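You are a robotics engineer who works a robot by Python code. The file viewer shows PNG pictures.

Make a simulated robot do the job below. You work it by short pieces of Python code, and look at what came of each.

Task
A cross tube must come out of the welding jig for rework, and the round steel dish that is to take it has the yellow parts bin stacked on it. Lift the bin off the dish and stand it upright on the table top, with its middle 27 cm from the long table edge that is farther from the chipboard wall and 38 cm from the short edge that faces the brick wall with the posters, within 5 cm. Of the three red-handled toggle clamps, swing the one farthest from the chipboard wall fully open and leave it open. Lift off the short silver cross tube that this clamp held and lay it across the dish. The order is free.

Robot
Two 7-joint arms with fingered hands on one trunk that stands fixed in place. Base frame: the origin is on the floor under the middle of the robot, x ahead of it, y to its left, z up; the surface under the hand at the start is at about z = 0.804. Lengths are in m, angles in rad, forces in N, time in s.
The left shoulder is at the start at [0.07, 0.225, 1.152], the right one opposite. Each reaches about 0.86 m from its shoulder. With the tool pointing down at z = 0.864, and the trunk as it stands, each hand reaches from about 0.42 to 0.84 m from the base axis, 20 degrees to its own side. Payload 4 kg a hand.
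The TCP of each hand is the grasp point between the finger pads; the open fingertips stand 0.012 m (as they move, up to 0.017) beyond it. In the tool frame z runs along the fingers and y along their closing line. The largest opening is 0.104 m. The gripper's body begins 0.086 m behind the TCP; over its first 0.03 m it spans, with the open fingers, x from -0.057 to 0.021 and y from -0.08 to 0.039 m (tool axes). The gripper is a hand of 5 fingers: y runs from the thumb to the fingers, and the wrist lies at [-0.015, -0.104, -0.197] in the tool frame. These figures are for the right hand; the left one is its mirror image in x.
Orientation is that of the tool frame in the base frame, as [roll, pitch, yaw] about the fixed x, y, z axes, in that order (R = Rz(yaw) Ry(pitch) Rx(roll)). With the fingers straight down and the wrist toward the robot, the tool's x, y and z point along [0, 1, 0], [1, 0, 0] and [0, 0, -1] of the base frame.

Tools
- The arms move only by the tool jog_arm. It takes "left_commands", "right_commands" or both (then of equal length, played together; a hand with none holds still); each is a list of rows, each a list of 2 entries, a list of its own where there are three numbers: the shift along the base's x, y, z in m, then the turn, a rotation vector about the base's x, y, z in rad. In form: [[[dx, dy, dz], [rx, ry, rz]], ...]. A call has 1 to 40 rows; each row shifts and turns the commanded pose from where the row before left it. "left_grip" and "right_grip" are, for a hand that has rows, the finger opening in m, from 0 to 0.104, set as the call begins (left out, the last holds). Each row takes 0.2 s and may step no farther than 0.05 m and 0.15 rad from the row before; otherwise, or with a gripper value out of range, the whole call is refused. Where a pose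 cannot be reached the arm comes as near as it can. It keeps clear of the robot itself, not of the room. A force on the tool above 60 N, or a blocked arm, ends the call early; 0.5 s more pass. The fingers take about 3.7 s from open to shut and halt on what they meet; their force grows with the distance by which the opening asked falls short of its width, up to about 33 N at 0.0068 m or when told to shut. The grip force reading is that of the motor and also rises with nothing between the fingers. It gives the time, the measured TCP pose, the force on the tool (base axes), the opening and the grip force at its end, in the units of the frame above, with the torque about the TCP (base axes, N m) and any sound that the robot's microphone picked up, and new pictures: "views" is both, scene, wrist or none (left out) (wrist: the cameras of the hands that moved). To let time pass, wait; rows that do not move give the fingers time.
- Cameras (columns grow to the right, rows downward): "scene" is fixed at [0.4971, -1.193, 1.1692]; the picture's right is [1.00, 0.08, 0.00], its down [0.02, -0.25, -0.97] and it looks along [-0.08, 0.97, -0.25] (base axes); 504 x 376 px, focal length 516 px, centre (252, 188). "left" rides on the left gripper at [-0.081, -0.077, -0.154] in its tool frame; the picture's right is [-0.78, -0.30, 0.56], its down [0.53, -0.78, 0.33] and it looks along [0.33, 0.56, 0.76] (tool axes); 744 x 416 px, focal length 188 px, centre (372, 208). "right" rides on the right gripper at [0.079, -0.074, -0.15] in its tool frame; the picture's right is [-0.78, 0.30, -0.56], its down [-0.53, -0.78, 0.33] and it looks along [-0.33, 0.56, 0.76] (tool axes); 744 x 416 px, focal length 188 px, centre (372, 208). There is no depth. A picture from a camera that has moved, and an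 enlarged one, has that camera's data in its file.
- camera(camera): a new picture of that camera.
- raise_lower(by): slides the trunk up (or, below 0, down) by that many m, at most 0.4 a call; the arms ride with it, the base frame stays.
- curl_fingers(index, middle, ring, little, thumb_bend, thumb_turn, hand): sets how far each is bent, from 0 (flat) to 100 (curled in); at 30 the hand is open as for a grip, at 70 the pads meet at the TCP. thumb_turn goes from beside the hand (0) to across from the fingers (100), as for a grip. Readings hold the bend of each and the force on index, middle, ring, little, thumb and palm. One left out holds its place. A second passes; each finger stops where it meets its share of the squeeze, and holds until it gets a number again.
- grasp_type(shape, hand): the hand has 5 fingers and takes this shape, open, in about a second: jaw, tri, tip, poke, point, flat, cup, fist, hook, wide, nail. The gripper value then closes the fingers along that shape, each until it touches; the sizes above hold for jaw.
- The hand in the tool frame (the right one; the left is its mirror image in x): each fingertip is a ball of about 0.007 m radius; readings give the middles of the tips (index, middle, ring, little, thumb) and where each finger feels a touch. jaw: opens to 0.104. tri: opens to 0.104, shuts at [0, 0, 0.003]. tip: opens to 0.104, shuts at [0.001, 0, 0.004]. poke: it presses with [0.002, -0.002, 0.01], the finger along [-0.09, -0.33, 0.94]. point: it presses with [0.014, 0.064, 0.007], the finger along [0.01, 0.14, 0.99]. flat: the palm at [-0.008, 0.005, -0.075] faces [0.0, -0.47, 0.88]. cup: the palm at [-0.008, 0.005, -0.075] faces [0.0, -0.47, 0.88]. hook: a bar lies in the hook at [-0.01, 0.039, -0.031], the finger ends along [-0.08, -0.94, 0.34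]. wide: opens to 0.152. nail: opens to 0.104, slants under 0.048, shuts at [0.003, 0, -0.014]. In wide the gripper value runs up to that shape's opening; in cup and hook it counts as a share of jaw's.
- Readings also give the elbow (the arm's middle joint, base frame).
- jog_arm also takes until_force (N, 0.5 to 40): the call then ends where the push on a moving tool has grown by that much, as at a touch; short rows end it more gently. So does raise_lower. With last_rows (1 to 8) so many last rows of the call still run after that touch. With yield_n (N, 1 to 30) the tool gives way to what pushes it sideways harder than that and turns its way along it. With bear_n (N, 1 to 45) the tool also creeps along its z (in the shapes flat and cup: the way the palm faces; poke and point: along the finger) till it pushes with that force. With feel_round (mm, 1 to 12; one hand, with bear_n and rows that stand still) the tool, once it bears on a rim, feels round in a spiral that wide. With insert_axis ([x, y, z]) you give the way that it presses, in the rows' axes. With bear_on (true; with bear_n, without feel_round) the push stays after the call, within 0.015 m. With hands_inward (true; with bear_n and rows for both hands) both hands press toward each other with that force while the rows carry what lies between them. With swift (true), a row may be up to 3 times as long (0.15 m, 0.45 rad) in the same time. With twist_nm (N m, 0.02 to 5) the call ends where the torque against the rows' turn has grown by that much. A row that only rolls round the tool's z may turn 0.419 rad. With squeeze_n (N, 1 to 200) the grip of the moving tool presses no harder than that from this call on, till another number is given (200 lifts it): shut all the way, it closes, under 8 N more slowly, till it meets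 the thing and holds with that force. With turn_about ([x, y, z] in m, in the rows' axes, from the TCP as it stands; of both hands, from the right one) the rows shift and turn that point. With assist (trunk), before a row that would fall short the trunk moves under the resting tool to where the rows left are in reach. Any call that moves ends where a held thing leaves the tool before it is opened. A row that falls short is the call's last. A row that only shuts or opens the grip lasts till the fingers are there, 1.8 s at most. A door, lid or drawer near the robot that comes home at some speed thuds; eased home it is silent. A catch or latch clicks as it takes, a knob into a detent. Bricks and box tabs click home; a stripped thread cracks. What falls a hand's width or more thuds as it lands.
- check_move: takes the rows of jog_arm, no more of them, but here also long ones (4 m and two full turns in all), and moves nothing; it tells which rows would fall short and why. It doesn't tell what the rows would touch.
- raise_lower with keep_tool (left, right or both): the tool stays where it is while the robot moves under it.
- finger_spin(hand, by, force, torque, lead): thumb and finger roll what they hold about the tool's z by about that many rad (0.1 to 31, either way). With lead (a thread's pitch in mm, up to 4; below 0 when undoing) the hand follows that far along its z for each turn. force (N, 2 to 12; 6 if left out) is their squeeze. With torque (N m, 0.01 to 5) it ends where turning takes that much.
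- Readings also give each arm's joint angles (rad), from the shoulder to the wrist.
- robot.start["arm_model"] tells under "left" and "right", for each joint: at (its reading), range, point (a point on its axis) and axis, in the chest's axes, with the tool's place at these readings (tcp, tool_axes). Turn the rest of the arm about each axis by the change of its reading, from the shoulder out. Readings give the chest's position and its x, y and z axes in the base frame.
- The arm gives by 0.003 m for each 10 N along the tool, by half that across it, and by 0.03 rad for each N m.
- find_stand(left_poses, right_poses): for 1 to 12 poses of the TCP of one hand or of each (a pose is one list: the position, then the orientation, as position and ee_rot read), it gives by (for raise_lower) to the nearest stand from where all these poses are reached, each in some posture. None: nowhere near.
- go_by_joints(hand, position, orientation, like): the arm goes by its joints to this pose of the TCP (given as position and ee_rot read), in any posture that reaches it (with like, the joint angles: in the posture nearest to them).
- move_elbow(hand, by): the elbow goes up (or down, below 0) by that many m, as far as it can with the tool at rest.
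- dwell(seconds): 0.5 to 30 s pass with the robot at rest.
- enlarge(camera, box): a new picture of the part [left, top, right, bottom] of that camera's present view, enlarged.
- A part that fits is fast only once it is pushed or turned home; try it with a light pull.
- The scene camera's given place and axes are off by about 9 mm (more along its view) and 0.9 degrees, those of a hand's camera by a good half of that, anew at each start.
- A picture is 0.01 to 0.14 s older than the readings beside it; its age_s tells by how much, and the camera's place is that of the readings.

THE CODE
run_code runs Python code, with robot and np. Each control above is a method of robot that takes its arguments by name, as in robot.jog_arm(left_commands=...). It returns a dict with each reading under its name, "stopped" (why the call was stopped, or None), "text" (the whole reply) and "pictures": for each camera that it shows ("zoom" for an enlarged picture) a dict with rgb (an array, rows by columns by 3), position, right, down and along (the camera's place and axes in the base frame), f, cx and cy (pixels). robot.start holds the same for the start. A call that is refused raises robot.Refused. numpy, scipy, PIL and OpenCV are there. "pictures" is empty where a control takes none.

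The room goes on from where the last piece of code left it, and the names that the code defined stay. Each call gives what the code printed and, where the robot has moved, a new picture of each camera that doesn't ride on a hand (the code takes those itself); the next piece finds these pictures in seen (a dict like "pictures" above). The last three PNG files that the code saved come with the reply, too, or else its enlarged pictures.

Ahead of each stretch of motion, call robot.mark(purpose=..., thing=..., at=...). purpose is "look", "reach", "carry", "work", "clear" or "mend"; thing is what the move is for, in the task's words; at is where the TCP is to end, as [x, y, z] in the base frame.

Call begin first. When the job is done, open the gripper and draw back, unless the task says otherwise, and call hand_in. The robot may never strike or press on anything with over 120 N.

Request:
begin()

```text
The code runs in /workdir/runs/start0.
time: 0.0
left_position: [0.6062, -0.0777, 1.0909]
left_ee_rot: [-3.142, -0.001, 1.573]
left_wrist_force: [-0.3, -0.8, -0.3]
left_torque: [0.0, 0.01, 0.01]
left_width: 0.1037
left_grasp_force: 0.0
left_shape: jaw
left_bend: [30.0, 30.0, 30.0, 30.0, 30.0, 97.0]
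left_finger forces: [0.0, 0.0, 0.0, 0.0, 0.1, 0.0]
left_fingertips: [[-0.0061, 0.0578, 0.0029], [0.0107, 0.0597, 0.0034], [0.0282, 0.0601, 0.0001], [0.0434, 0.0572, -0.0193], [-0.0005, -0.0592, 0.0021]]
left_joint angles: [1.576, -0.012, -1.127, 1.29, 0.82, -1.742, 1.086]
left_elbow: [0.4001, 0.2028, 1.1612]
right_position: [0.3766, -0.4202, 1.1556]
right_ee_rot: [3.14, -0.001, 1.574]
right_wrist_force: [0.1, -0.2, -0.9]
right_torque: [0.02, 0.01, -0.02]
right_width: 0.1036
right_grasp_force: 0.0
right_shape: jaw
right_bend: [30.0, 30.0, 30.0, 30.0, 30.0, 97.0]
right_finger forces: [0.0, 0.1, 0.1, 0.0, 0.1, 0.0]
right_fingertips: [[0.006, 0.0572, 0.0029], [-0.0113, 0.0595, 0.0039], [-0.0279, 0.0578, -0.0004], [-0.0435, 0.057, -0.0187], [0.0003, -0.0583, 0.0016]]
right_joint angles: [0.696, 2.129, -0.307, 2.098, 1.976, -1.11, 0.326]
right_elbow: [-0.0244, -0.5083, 1.2939]
trunk travel left (down, up): [-0.647, 0.293]
chest position: [0.0002, -0.0005, 1.1523]
chest axes: [[1.0, 0.0004, -0.0002], [-0.0004, 1.0, 0.0002], [0.0002, -0.0002, 1.0]]
at 0 s; pictures: scene
```

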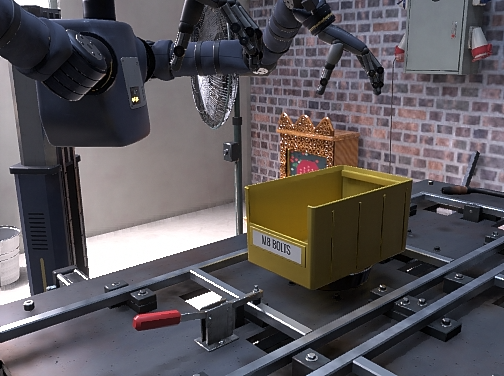

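```python
from PIL import Image
import os
print(robot.start.keys())
print(robot.start['arm_model'])
def save(p,name,scale=1):
    im=Image.fromarray(p['rgb'])
    if scale!=1: im=im.resize((int(im.width*scale),int(im.height*scale)),Image.LANCZOS)
    im.save(name)
P={}
for c in ['scene','left','right']:
    r=robot.camera(camera=c)
    p=r['pictures'][c]
    P[c+'0']=p
    print(c,{k:v for k,v in p.items() if k!='rgb'})
    save(p,c+'0.png',2)
```

```text
dict_keys(['stopped', 'text', 'time', 'left_position', 'left_ee_rot', 'left_wrist_force', 'left_torque', 'left_width', 'left_grasp_force', 'left_shape', 'left_bend', 'left_finger forces', 'left_fingertips', 'left_joint angles', 'left_elbow', 'right_position', 'right_ee_rot', 'right_wrist_force', 'right_torque', 'right_width', 'right_grasp_force', 'right_shape', 'right_bend', 'right_finger forces', 'right_fingertips', 'right_joint angles', 'right_elbow', 'trunk travel left (down, up)', 'chest position', 'chest axes', 'pictures', 'arm_model'])
{'left': {'at': [1.57516, -0.01222, -1.12766, 1.2891, 0.81996, -1.74254, 1.08542], 'range': [[-1.15192, 2.96706], [-0.40143, 2.56563], [-2.56563, 2.56563], [0.03491, 2.51327], [-2.86234, 2.86234], [-2.00713, 2.00713], [-3.00197, 3.00197]], 'point': [[0.0698, 0.1552, 0.0], [0.0698, 0.2252, 0.0], [0.1688, 0.224, 0.0005], [0.3995, 0.2031, 0.0101], [0.4452, 0.1215, 0.0488], [0.5011, -0.0621, 0.1359], [0.5342, -0.0621, 0.092]], 'axis': [[0.0, -1.0, 0.0002], [-0.0046, 0.0002, 1.0], [-0.9999, 0.0123, -0.0046], [-0.0011, -0.429, -0.9033], [-0.2655, 0.871, -0.4133], [-0.7056, -0.4677, -0.5323], [-0.602, -0.0007, 0.7985]], 'slides': [False, False, False, False, False, False, False], 'tcp': [0.6056, -0.077, -0.0613], 'tool_axes': [[-0.0014, 1.0, -0.0002], [1.0, 0.0014, 0.0002], [0.0002, -0.0002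, -1.0]]}, 'right': {'at': [0.69691, 2.12895, -0.30735, 2.09754, 1.97641, -1.10933, 0.32673], 'range': [[-1.15192, 2.96706], [-0.40143, 2.56563], [-2.56563, 2.56563], [0.03491, 2.51327], [-2.86234, 2.86234], [-2.00713, 2.00713], [-3.00197, 3.00197]], 'point': [[0.0698, -0.1548, 0.0001], [0.0698, -0.2248, 0.0001], [0.0362, -0.3087, 0.0403], [-0.0245, -0.5079, 0.1425], [0.0724, -0.4956, 0.169], [0.2716, -0.4348, 0.2016], [0.3047, -0.4348, 0.1577]], 'axis': [[0.0, -1.0, 0.0002], [-0.7668, -0.0001, -0.6419], [-0.3399, -0.8482, 0.4062], [-0.2871, 0.5049, 0.814], [0.945, 0.2881, 0.1546], [0.257, -0.9469, 0.1932], [0.6018, 0.0004, -0.7986]], 'slides': [False, False, False, False, False, False, False], 'tcp': [0.3761, -0.4198, 0.0044], 'tool_axes': [[-0.0007, 1.0, 0.0], [1.0, 0.0007, 0.0], [0.0, 0.0, -1.0]]}}
scene {'position': array([ 0.4971, -1.193 ,  1.1692]), 'right': array([0.9968, 0.0796, 0.    ]), 'down': array([ 0.0198, -0.2479, -0.9686]), 'along': array([-0.0771,  0.9655, -0.2487]), 'f': 516.5, 'cx': 252.0, 'cy': 188.0, 'age_s': 0.094}
left {'position': array([ 0.5295, -0.1611,  1.2442]), 'right': array([-0.2942, -0.777 , -0.5564]), 'down': array([-0.7785,  0.5326, -0.332 ]), 'along': array([ 0.5544,  0.3355, -0.7616]), 'f': 188.3, 'cx': 372.0, 'cy': 208.0, 'age_s': 0.045}
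right {'position': array([ 0.3022, -0.3406,  1.3055]), 'right': array([ 0.2988, -0.7749,  0.557 ]), 'down': array([-0.7761, -0.537 , -0.3307]), 'along': array([ 0.5554, -0.3334, -0.7618]), 'f': 188.3, 'cx': 372.0, 'cy': 208.0, 'age_s': 0.047}
at 0 s; pictures: scene0.png, left0.png, right0.png
```

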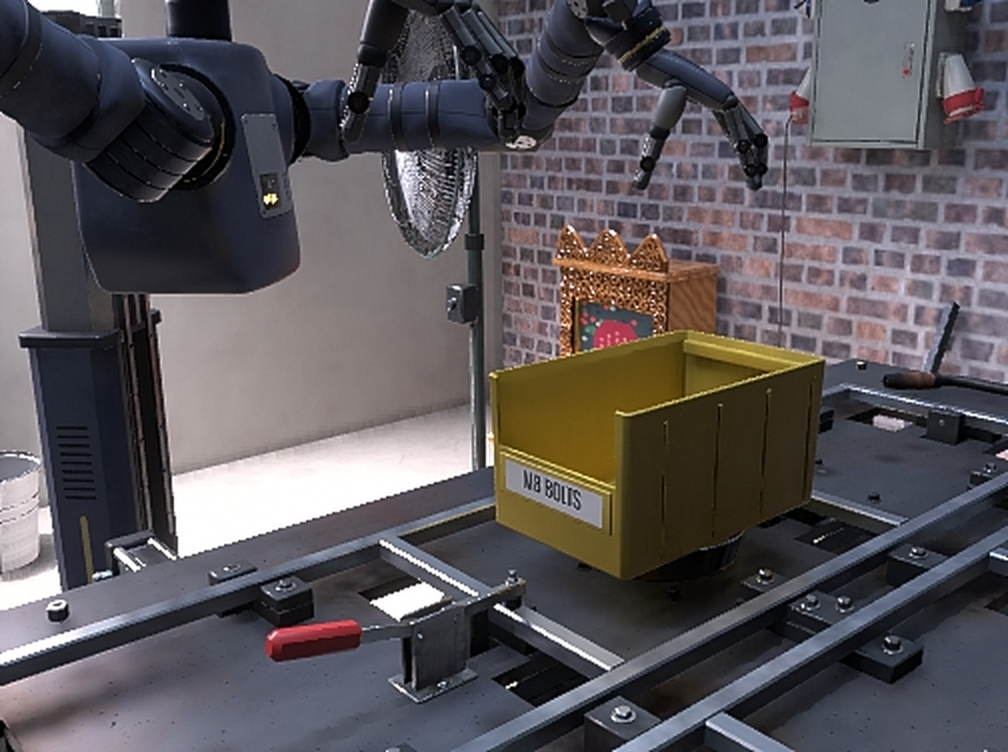

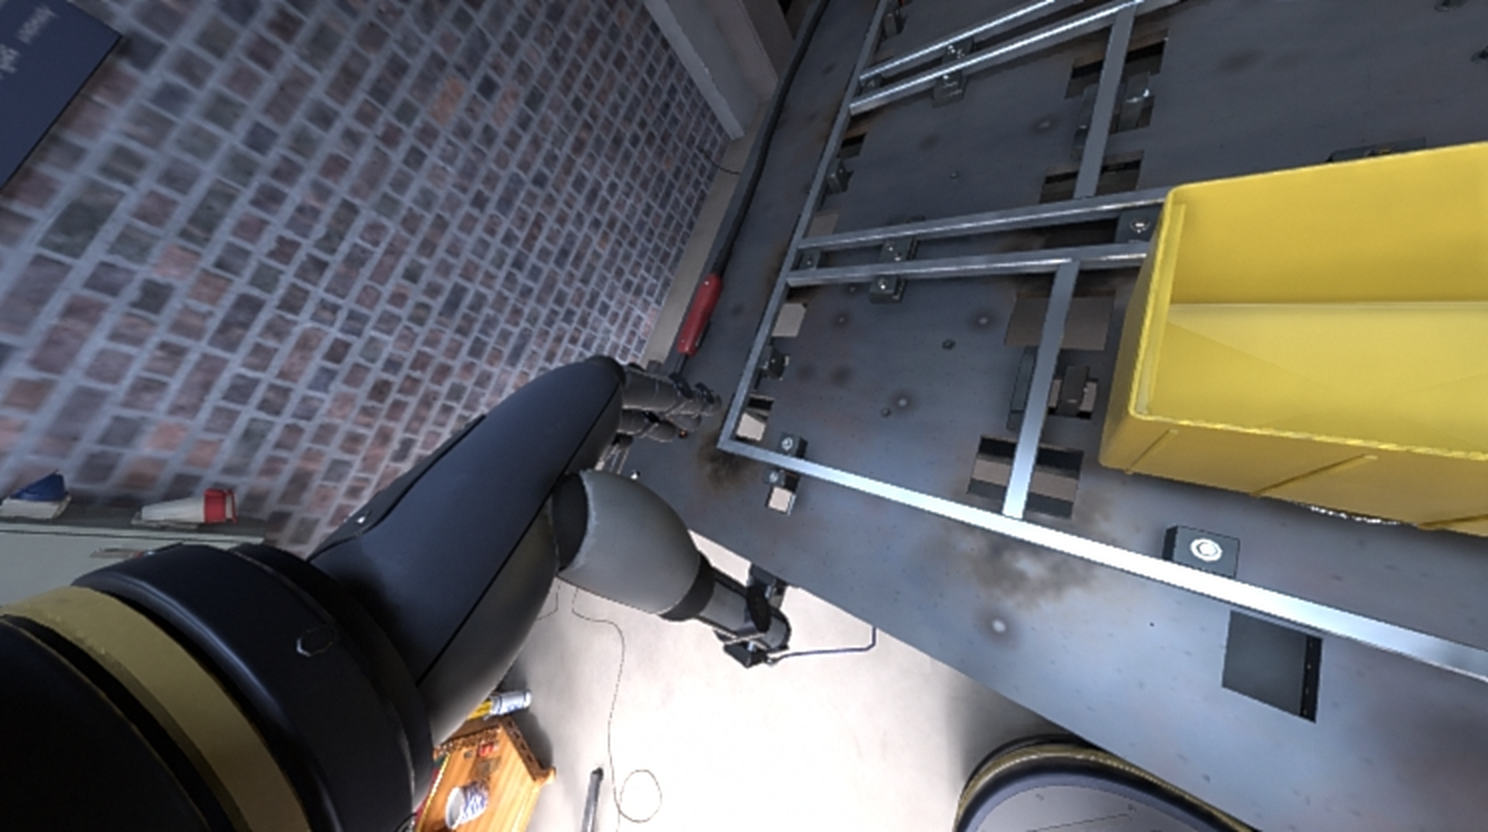

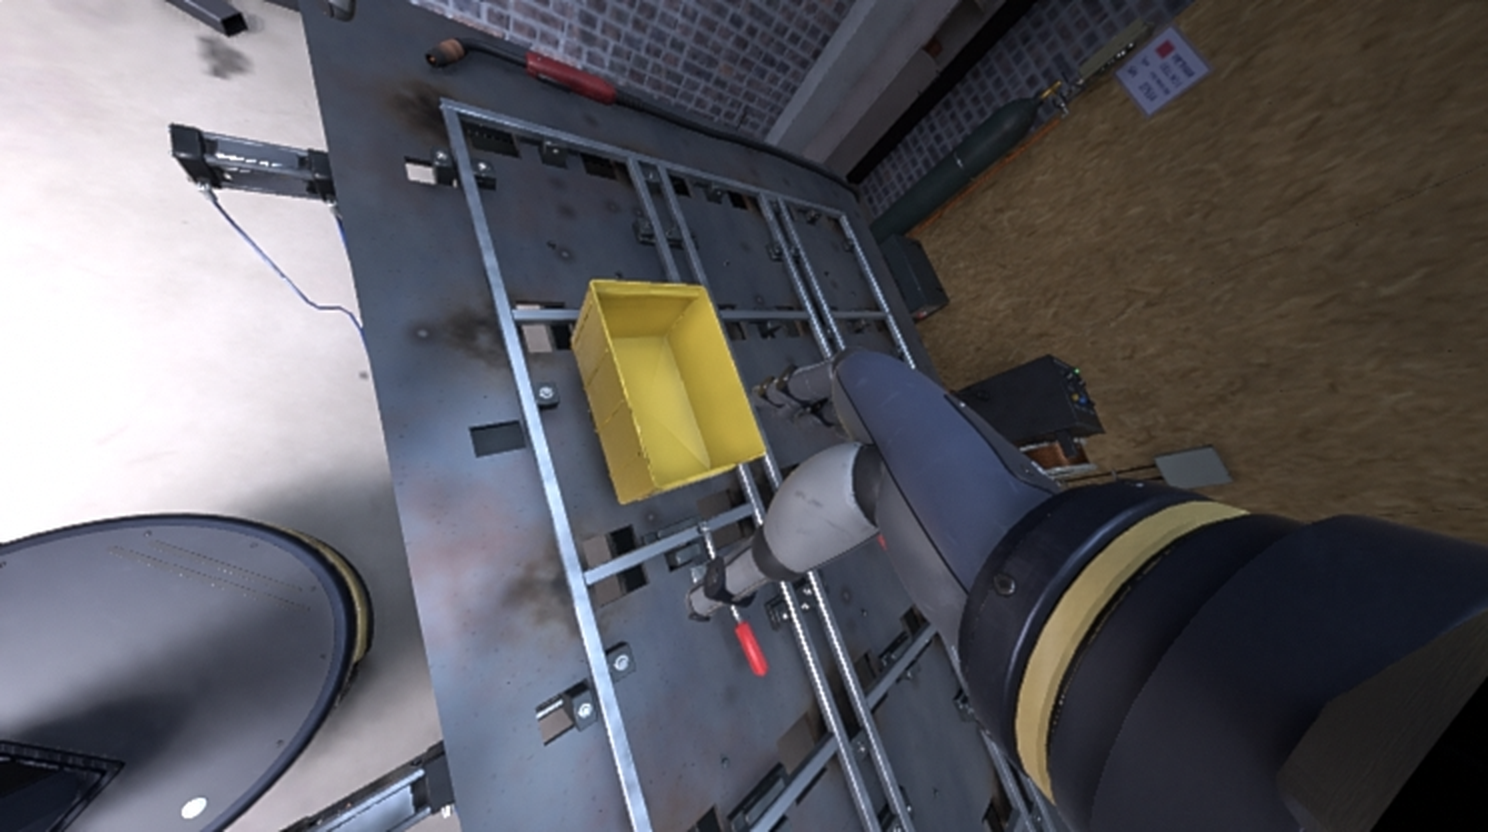

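```python
import cv2
from scipy.spatial.transform import Rotation as Rot
def ray(p,u,v):
    d=p['along']+p['right']*(u-p['cx'])/p['f']+p['down']*(v-p['cy'])/p['f']
    return d/np.linalg.norm(d)
def bp(p,u,v,z):
    d=ray(p,u,v); t=(z-p['position'][2])/d[2]
    return p['position']+t*d
def proj(p,X):
    X=np.asarray(X,float)-p['position']
    z=X@p['along']
    return np.stack([p['cx']+p['f']*(X@p['right'])/z,p['cy']+p['f']*(X@p['down'])/z],-1)
def tri(obs):
    A=np.zeros((3,3));b=np.zeros(3)
    for p,u,v in obs:
        d=ray(p,u,v);M=np.eye(3)-np.outer(d,d);A+=M;b+=M@p['position']
    X=np.linalg.solve(A,b)
    res=[np.linalg.norm((np.eye(3)-np.outer(ray(p,u,v),ray(p,u,v)))@(X-p['position'])) for p,u,v in obs]
    return X,np.round(res,4)
def ortho(p,z,xr,yr,res=0.0015,grid=0.1):
    xs=np.arange(xr[1],xr[0],-res); ys=np.arange(yr[1],yr[0],-res)
    X,Y=np.meshgrid(xs,ys,indexing='ij')
    pts=np.stack([X,Y,np.full_like(X,z)],-1)
    uv=proj(p,pts)
    dep=(pts-p['position'])@p['along']
    uv[dep<0.01]=-100
    im=cv2.remap(p['rgb'],(uv[...,0]-0.5).astype(np.float32),(uv[...,1]-0.5).astype(np.float32),cv2.INTER_CUBIC)
    im=np.ascontiguousarray(im)
    if grid:
        ov=im.copy()
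        for x in np.arange(np.ceil(xr[0]/grid)*grid,xr[1],grid):
            r=int(round((xr[1]-x)/res)); cv2.line(ov,(0,r),(im.shape[1],r),(0,255,0),1); cv2.putText(im,'%.2f'%x,(2,r-2),0,0.45,(255,255,0),1);cv2.putText(ov,'%.2f'%x,(2,r-2),0,0.45,(255,255,0),1)
        for y in np.arange(np.ceil(yr[0]/grid)*grid,yr[1],grid):
            c=int(round((yr[1]-y)/res)); cv2.line(ov,(c,0),(c,im.shape[0]),(0,255,0),1); cv2.putText(im,'%.2f'%y,(c+2,12),0,0.45,(255,255,0),1);cv2.putText(ov,'%.2f'%y,(c+2,12),0,0.45,(255,255,0),1)
        im=cv2.addWeighted(im,0.72,ov,0.28,0)
    return im
np.set_printoptions(precision=4,suppress=True)
Image.fromarray(ortho(P['right0'],0.804,(0.0,1.6),(-1.2,1.0),0.0016)).save('o_r.png')
Image.fromarray(ortho(P['left0'],0.804,(0.0,1.6),(-1.2,1.0),0.0016)).save('o_l.png')
Image.fromarray(ortho(P['scene0'],0.804,(0.0,1.6),(-1.2,1.0),0.0016)).save('o_s.png')
```

```text
at 0 s; pictures: o_r.png, o_l.png, o_s.png
```

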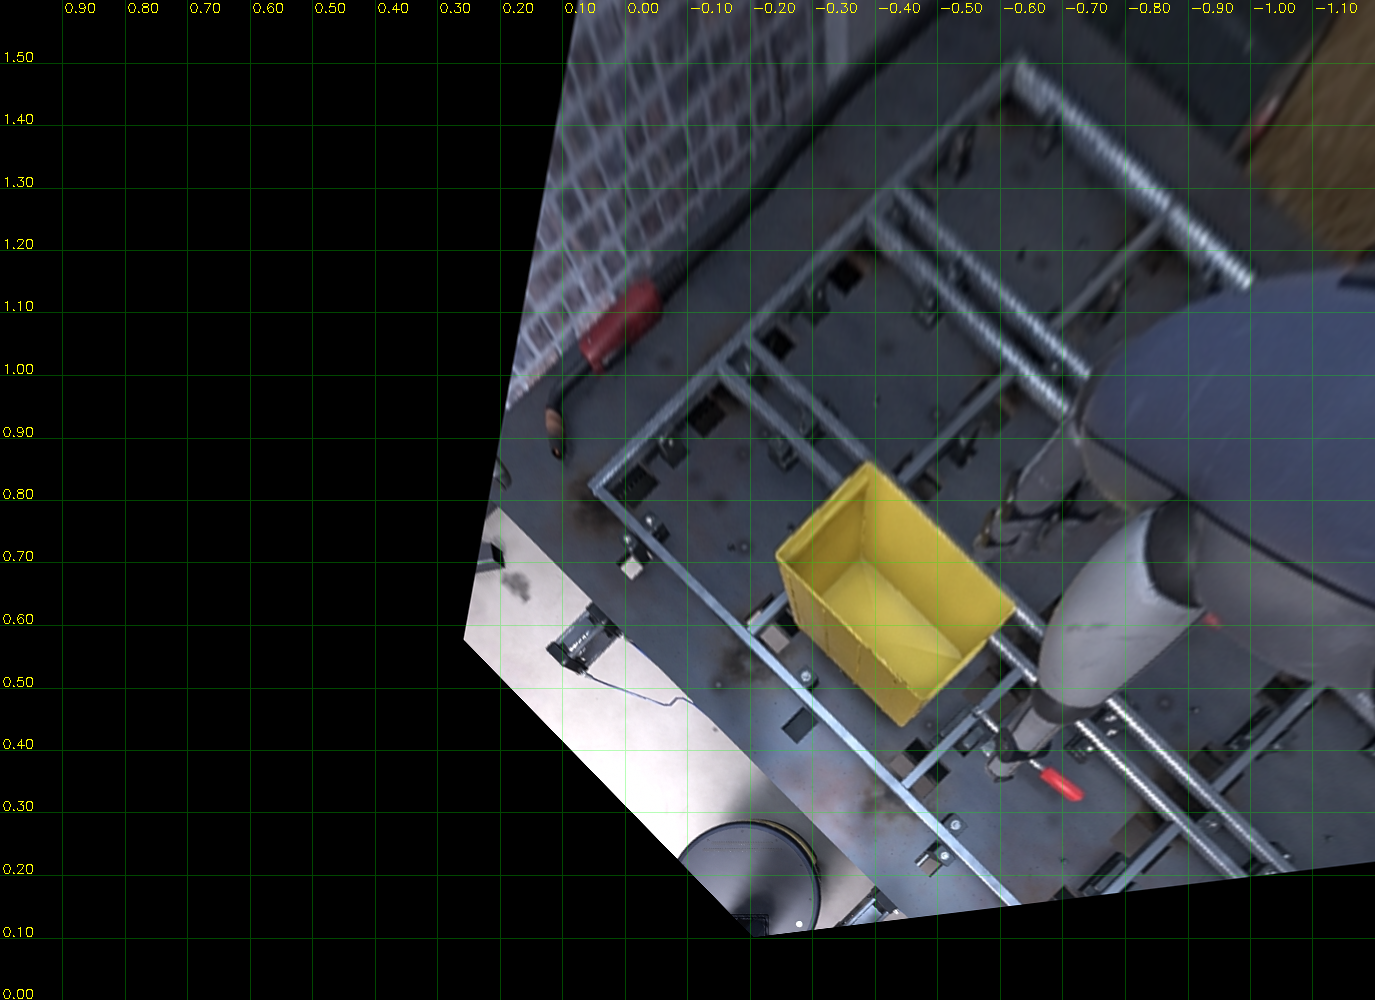

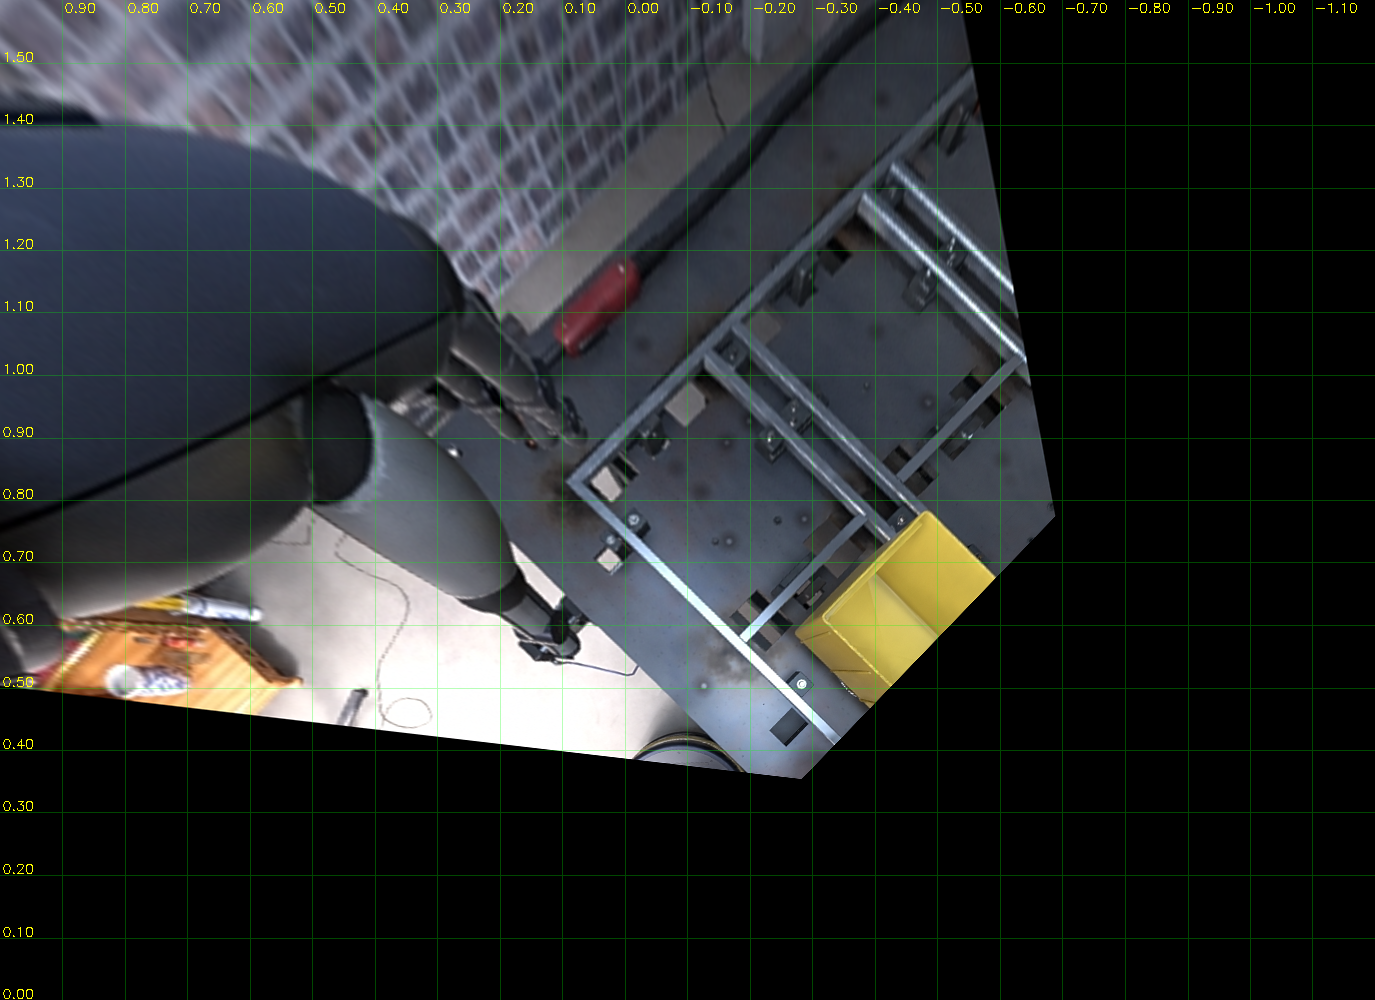

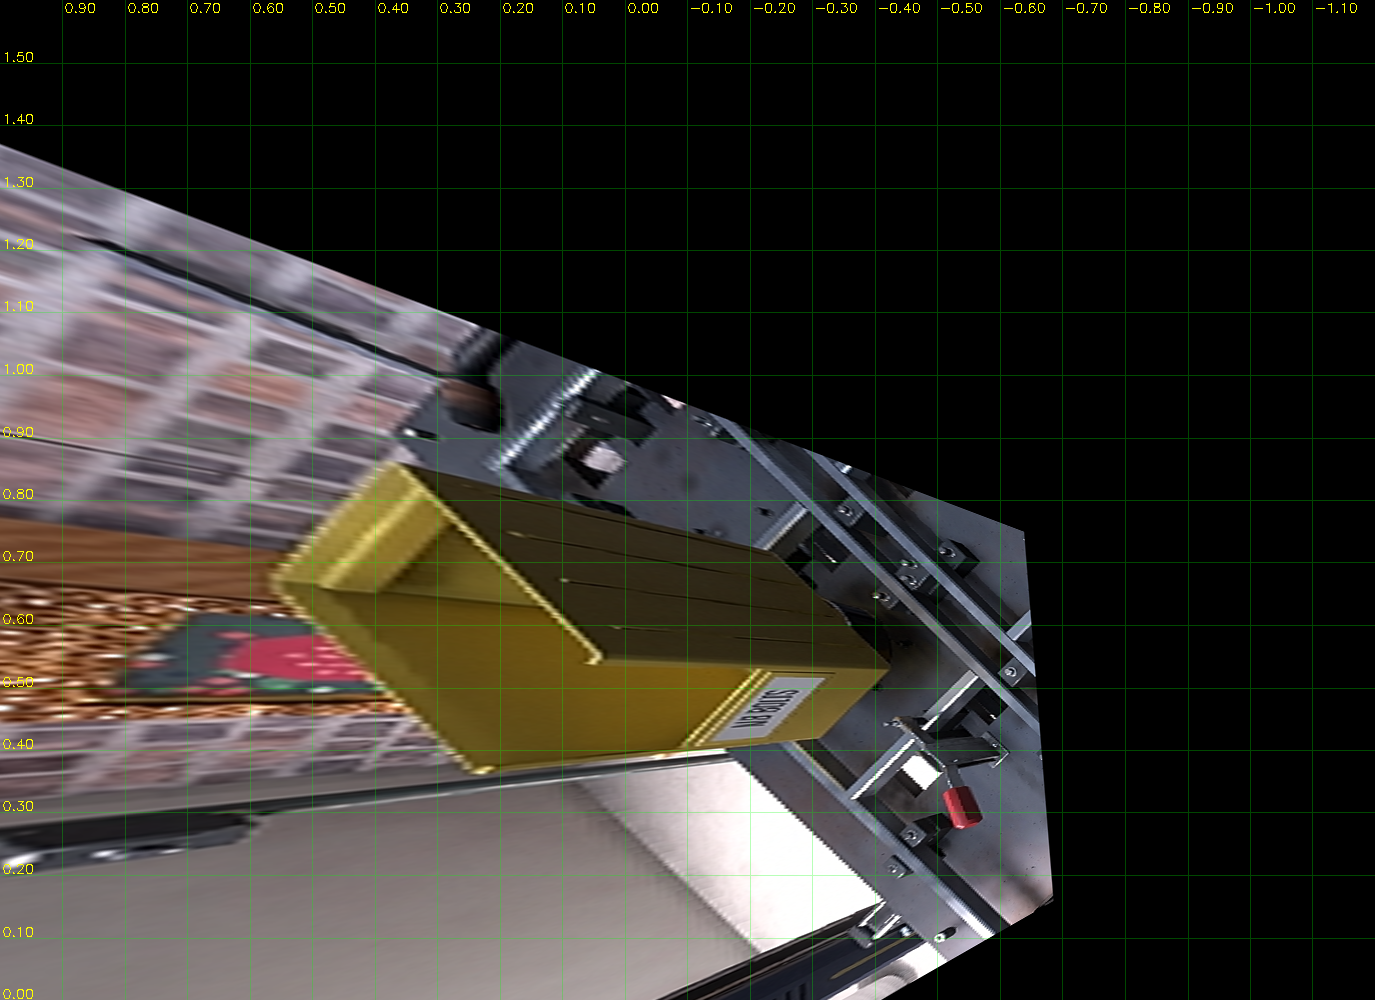

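```python
def zoom(cam,box,name=None):
    r=robot.enlarge(camera=cam,box=list(map(int,box)))
    p=r['pictures']['zoom']
    if name:
        P[name]=p; save(p,name+'.png')
    return p
p=zoom('scene',[120,250,330,376],'s_clamp'); print(p['rgb'].shape,{k:v for k,v in p.items() if k!='rgb'})
p=zoom('scene',[230,150,430,310],'s_bin');print(p['rgb'].shape)
p=zoom('right',[270,220,430,350],'r_clamp');print(p['rgb'].shape,{k:v for k,v in p.items() if k!='rgb'})
```

```text
(376, 504, 3) {'position': array([ 0.4971, -1.193 ,  1.1692]), 'right': array([0.9968, 0.0796, 0.    ]), 'down': array([ 0.0198, -0.2479, -0.9686]), 'along': array([-0.0771,  0.9655, -0.2487]), 'f': 1239.7, 'cx': 316.8, 'cy': -75.2, 'age_s': 0.094}
(376, 504, 3)
(416, 744, 3) {'position': array([ 0.3022, -0.3406,  1.3055]), 'right': array([ 0.2988, -0.7749,  0.557 ]), 'down': array([-0.7761, -0.537 , -0.3307]), 'along': array([ 0.5554, -0.3334, -0.7618]), 'f': 602.7, 'cx': 442.4, 'cy': -38.4, 'age_s': 0.047}
at 0 s; pictures: s_clamp.png, s_bin.png, r_clamp.png
```

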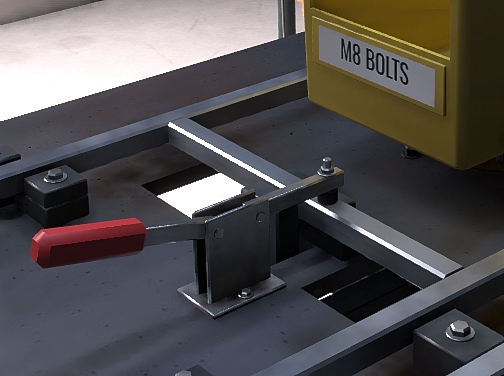

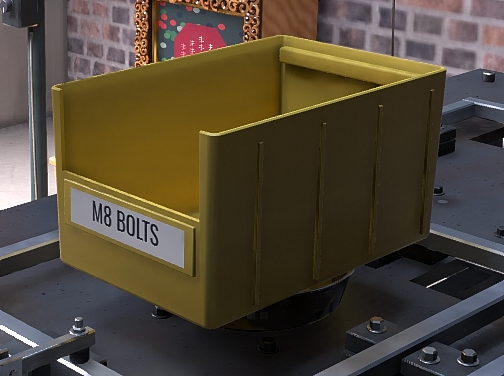

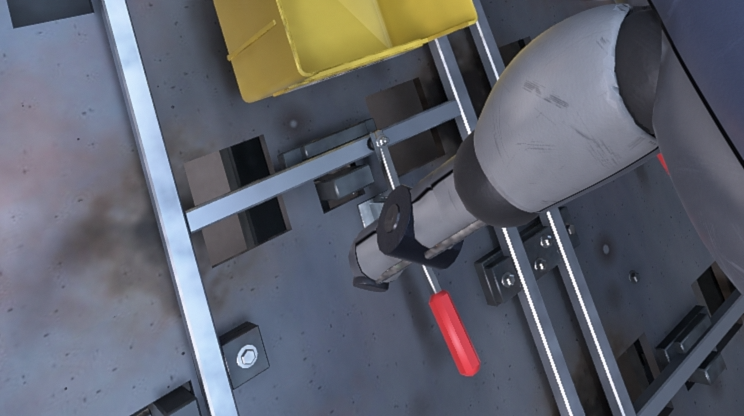

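```python
import time
def mosaic(cam,k=4,box=None,name=None):
    base=robot.camera(camera=cam)['pictures'][cam]
    H,W=base['rgb'].shape[:2]
    tw,th=W//k,H//k
    if box is None: box=[0,0,W,H]
    out=np.array(Image.fromarray(base['rgb']).resize((W*k,H*k),Image.BICUBIC))
    for j in range(k):
        for i in range(k):
            b=[i*tw,j*th,(i+1)*tw,(j+1)*th]
            if b[2]<=box[0] or b[0]>=box[2] or b[3]<=box[1] or b[1]>=box[3]: continue
            z=robot.enlarge(camera=cam,box=b)['pictures']['zoom']
            assert abs(z['f']/base['f']-k)<0.02,(z['f'],base['f'])
            out[j*H:(j+1)*H,i*W:(i+1)*W]=z['rgb']
    q=dict(base); q['rgb']=out; q['f']=base['f']*k;q['cx']=base['cx']*k;q['cy']=base['cy']*k
    if name: P[name]=q
    return q
t=time.time()
S=mosaic('scene',4,name='S0'); print(time.time()-t)
Rr=mosaic('right',4,name='R0'); print(time.time()-t)
L=mosaic('left',4,name='L0'); print(time.time()-t)
save(S,'S0.png');save(Rr,'R0.png',0.65);save(L,'L0.png',0.65)
```

```text
7.723957300186157
17.641188859939575
26.305924892425537
at 0 s; pictures: R0.png, L0.png
```

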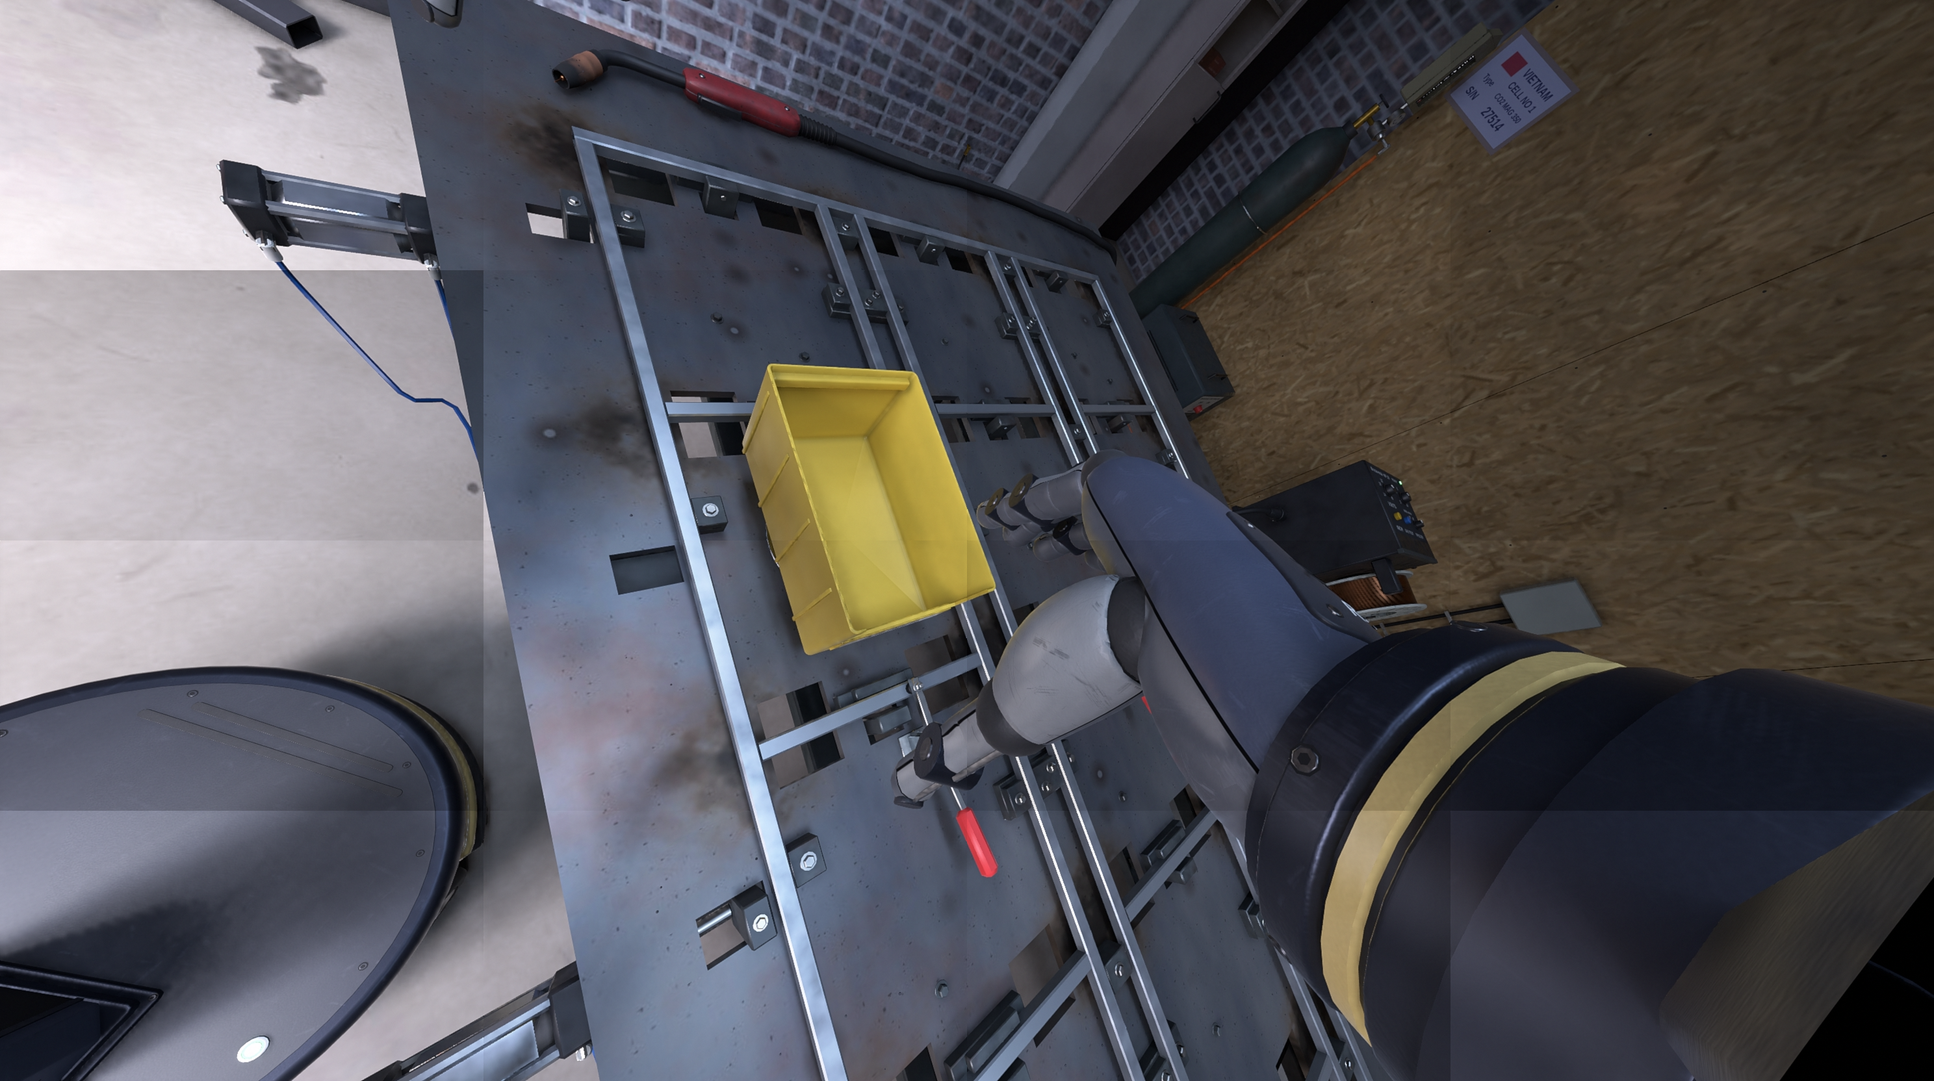

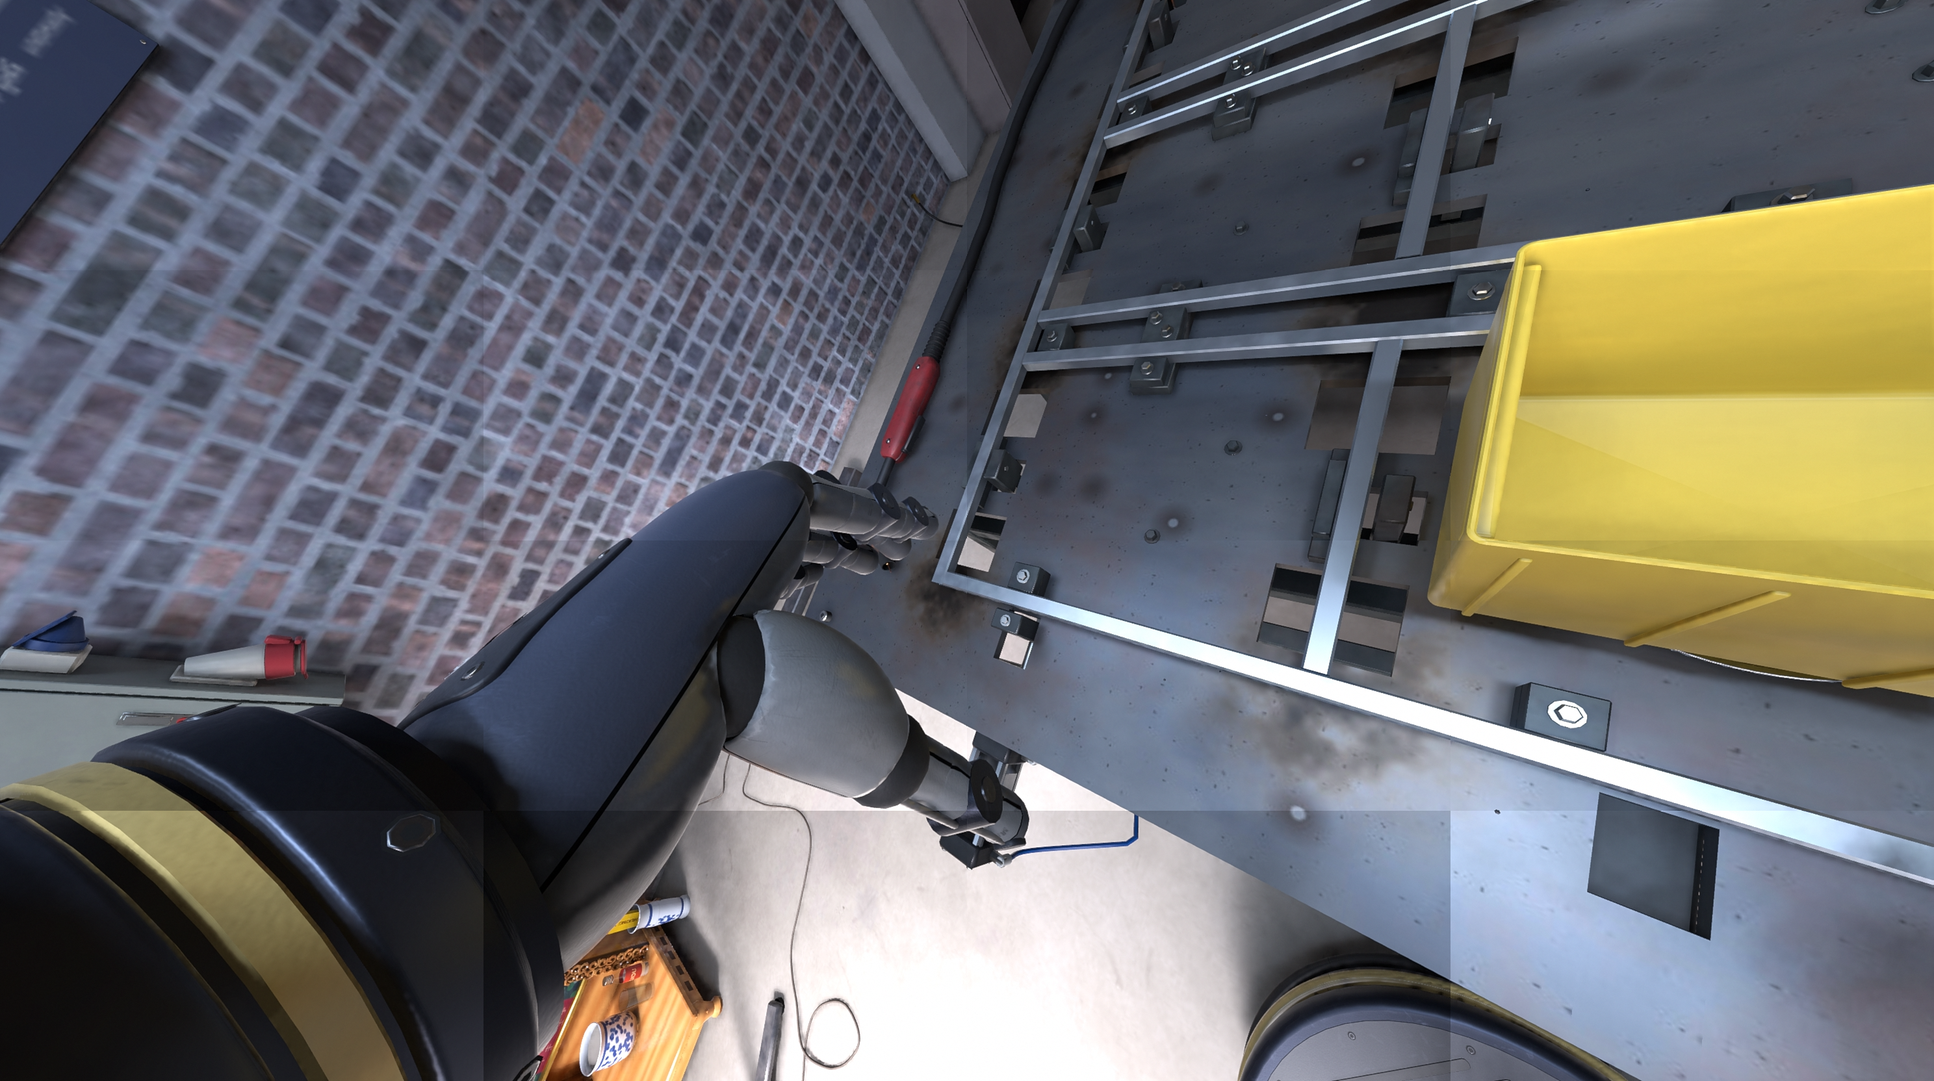

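View /workdir/runs/start0/S0.png

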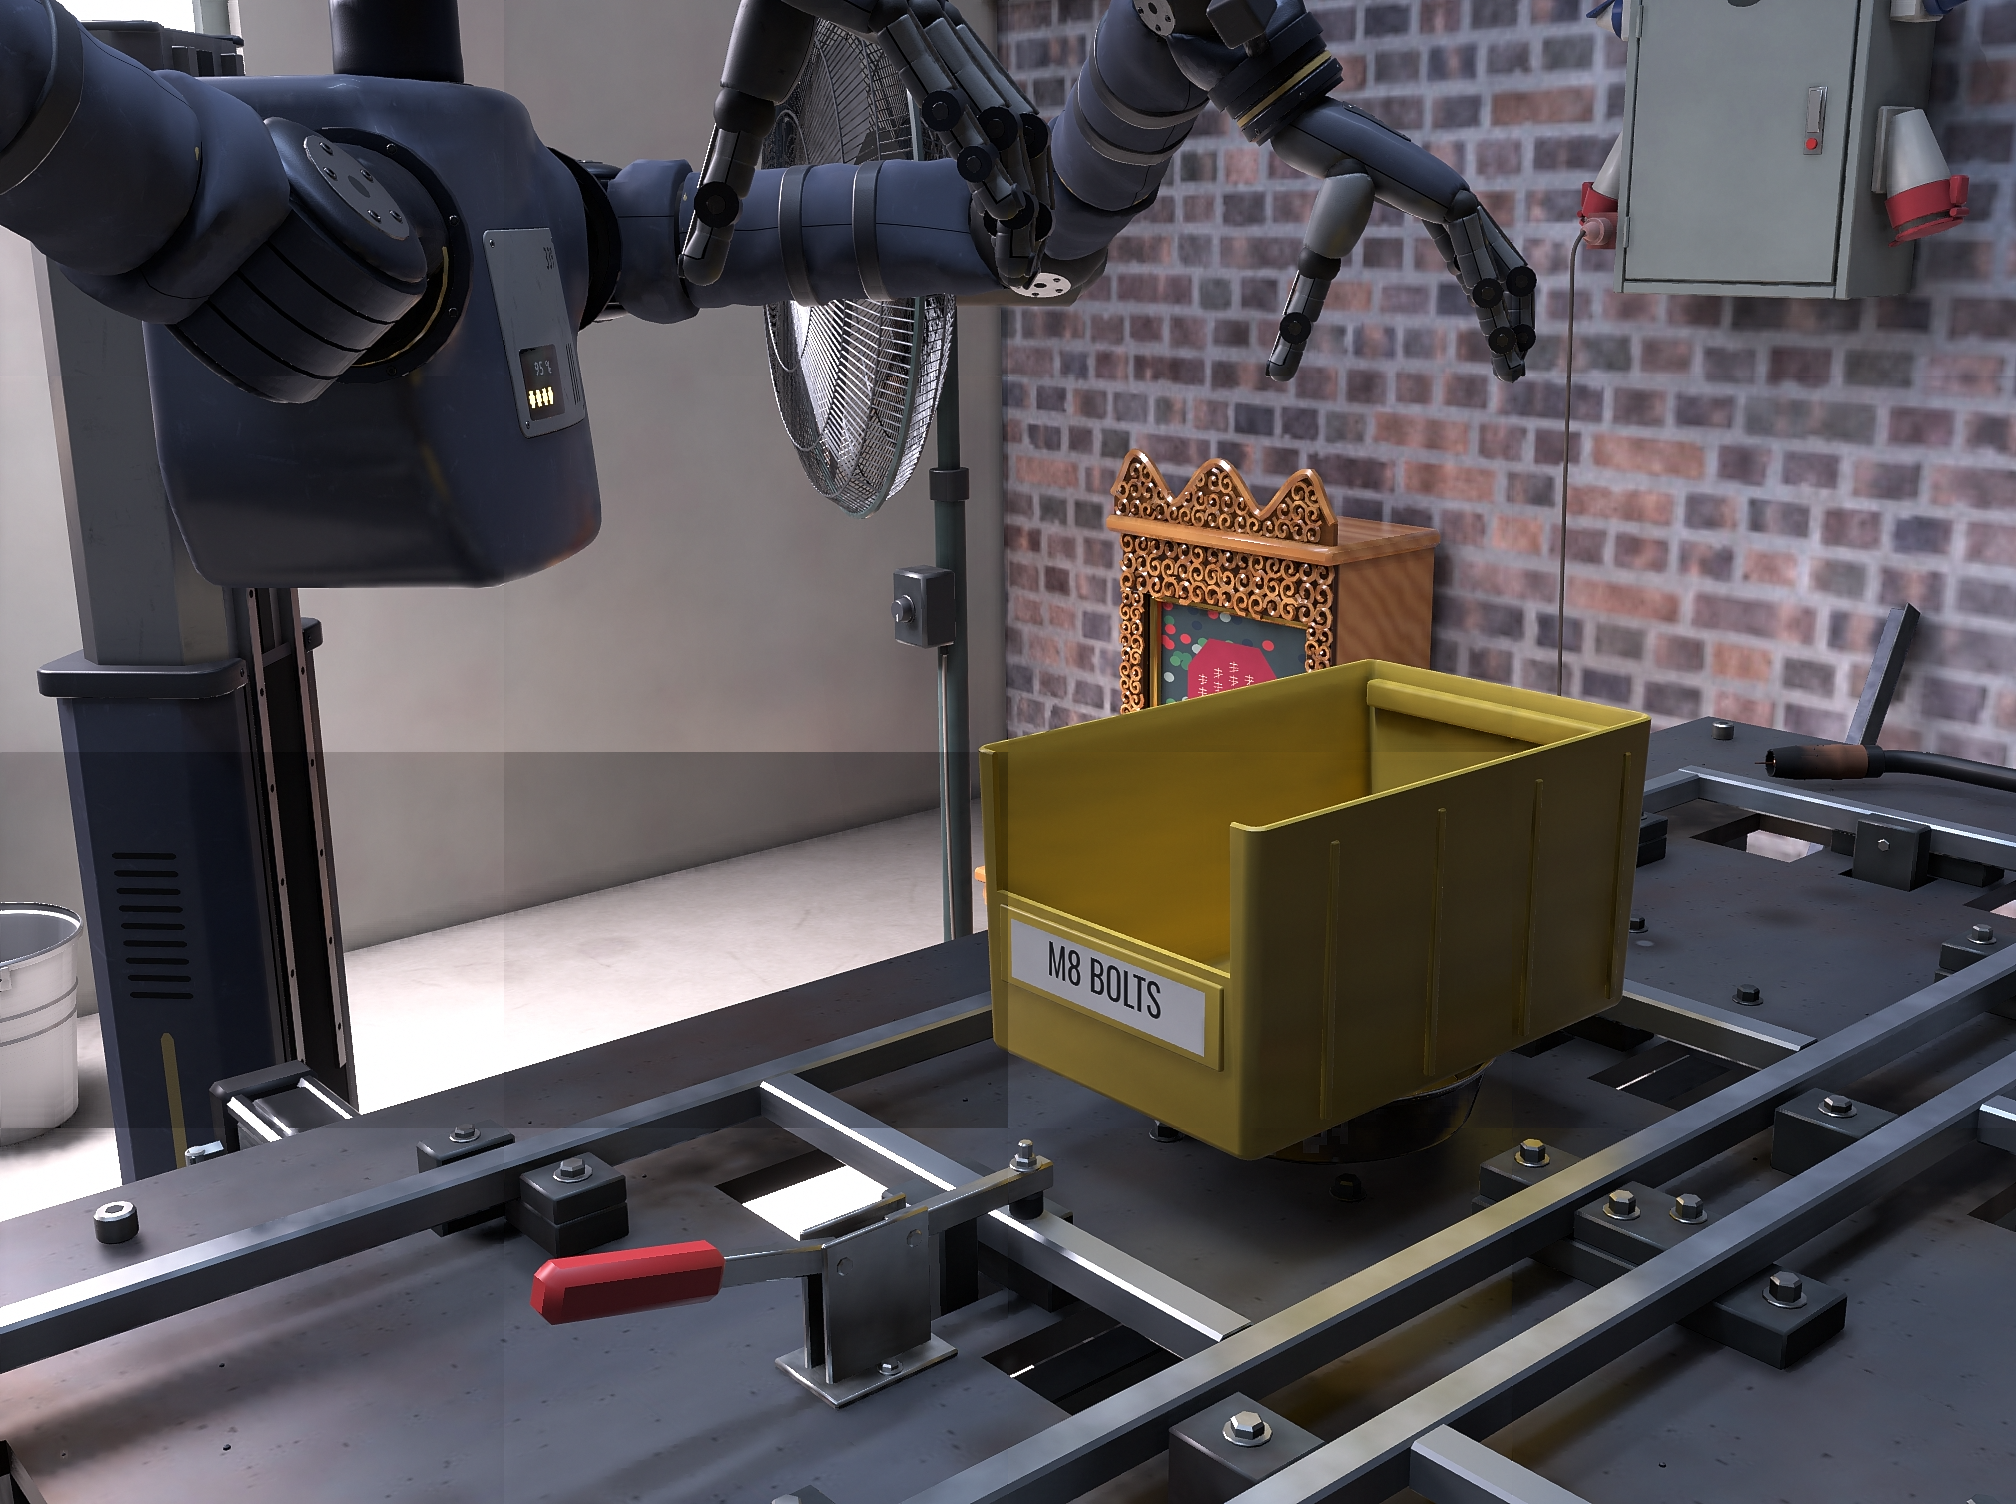

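```python
def crop(p,box,name,s=2,step=50,gamma=0.75,marks=None):
    im=Image.fromarray(p['rgb']).crop(box).resize((int((box[2]-box[0])*s),int((box[3]-box[1])*s)),Image.BICUBIC)
    a=(255*(np.array(im)/255.)**gamma).astype(np.uint8).copy()
    ov=a.copy()
    for u in range(int(np.ceil(box[0]/step)*step),box[2],step):
        c=int((u-box[0])*s); cv2.line(ov,(c,0),(c,a.shape[0]),(0,255,0),1)
        for q in (a,ov): cv2.putText(q,str(u),(c+2,12),0,0.42,(255,0,255),1)
    for v in range(int(np.ceil(box[1]/step)*step),box[3],step):
        r=int((v-box[1])*s); cv2.line(ov,(0,r),(a.shape[1],r),(0,255,0),1)
        for q in (a,ov): cv2.putText(q,str(v),(2,r-2),0,0.42,(255,0,255),1)
    a=cv2.addWeighted(a,0.82,ov,0.18,0)
    if marks is not None:
        for m in marks:
            uv=proj(p,m); c=(int((uv[0]-box[0])*s),int((uv[1]-box[1])*s))
            cv2.drawMarker(a,c,(0,255,255),cv2.MARKER_CROSS,9,1)
    Image.fromarray(a).save(name)
crop(P['R0'],[700,100,1600,750],'c1.png',2)
crop(P['R0'],[850,700,1750,1550],'c2.png',1.7)
crop(P['L0'],[1200,330,2500,1200],'c3.png',1.5)
```

```text
at 0 s; pictures: c1.png, c2.png, c3.png
```

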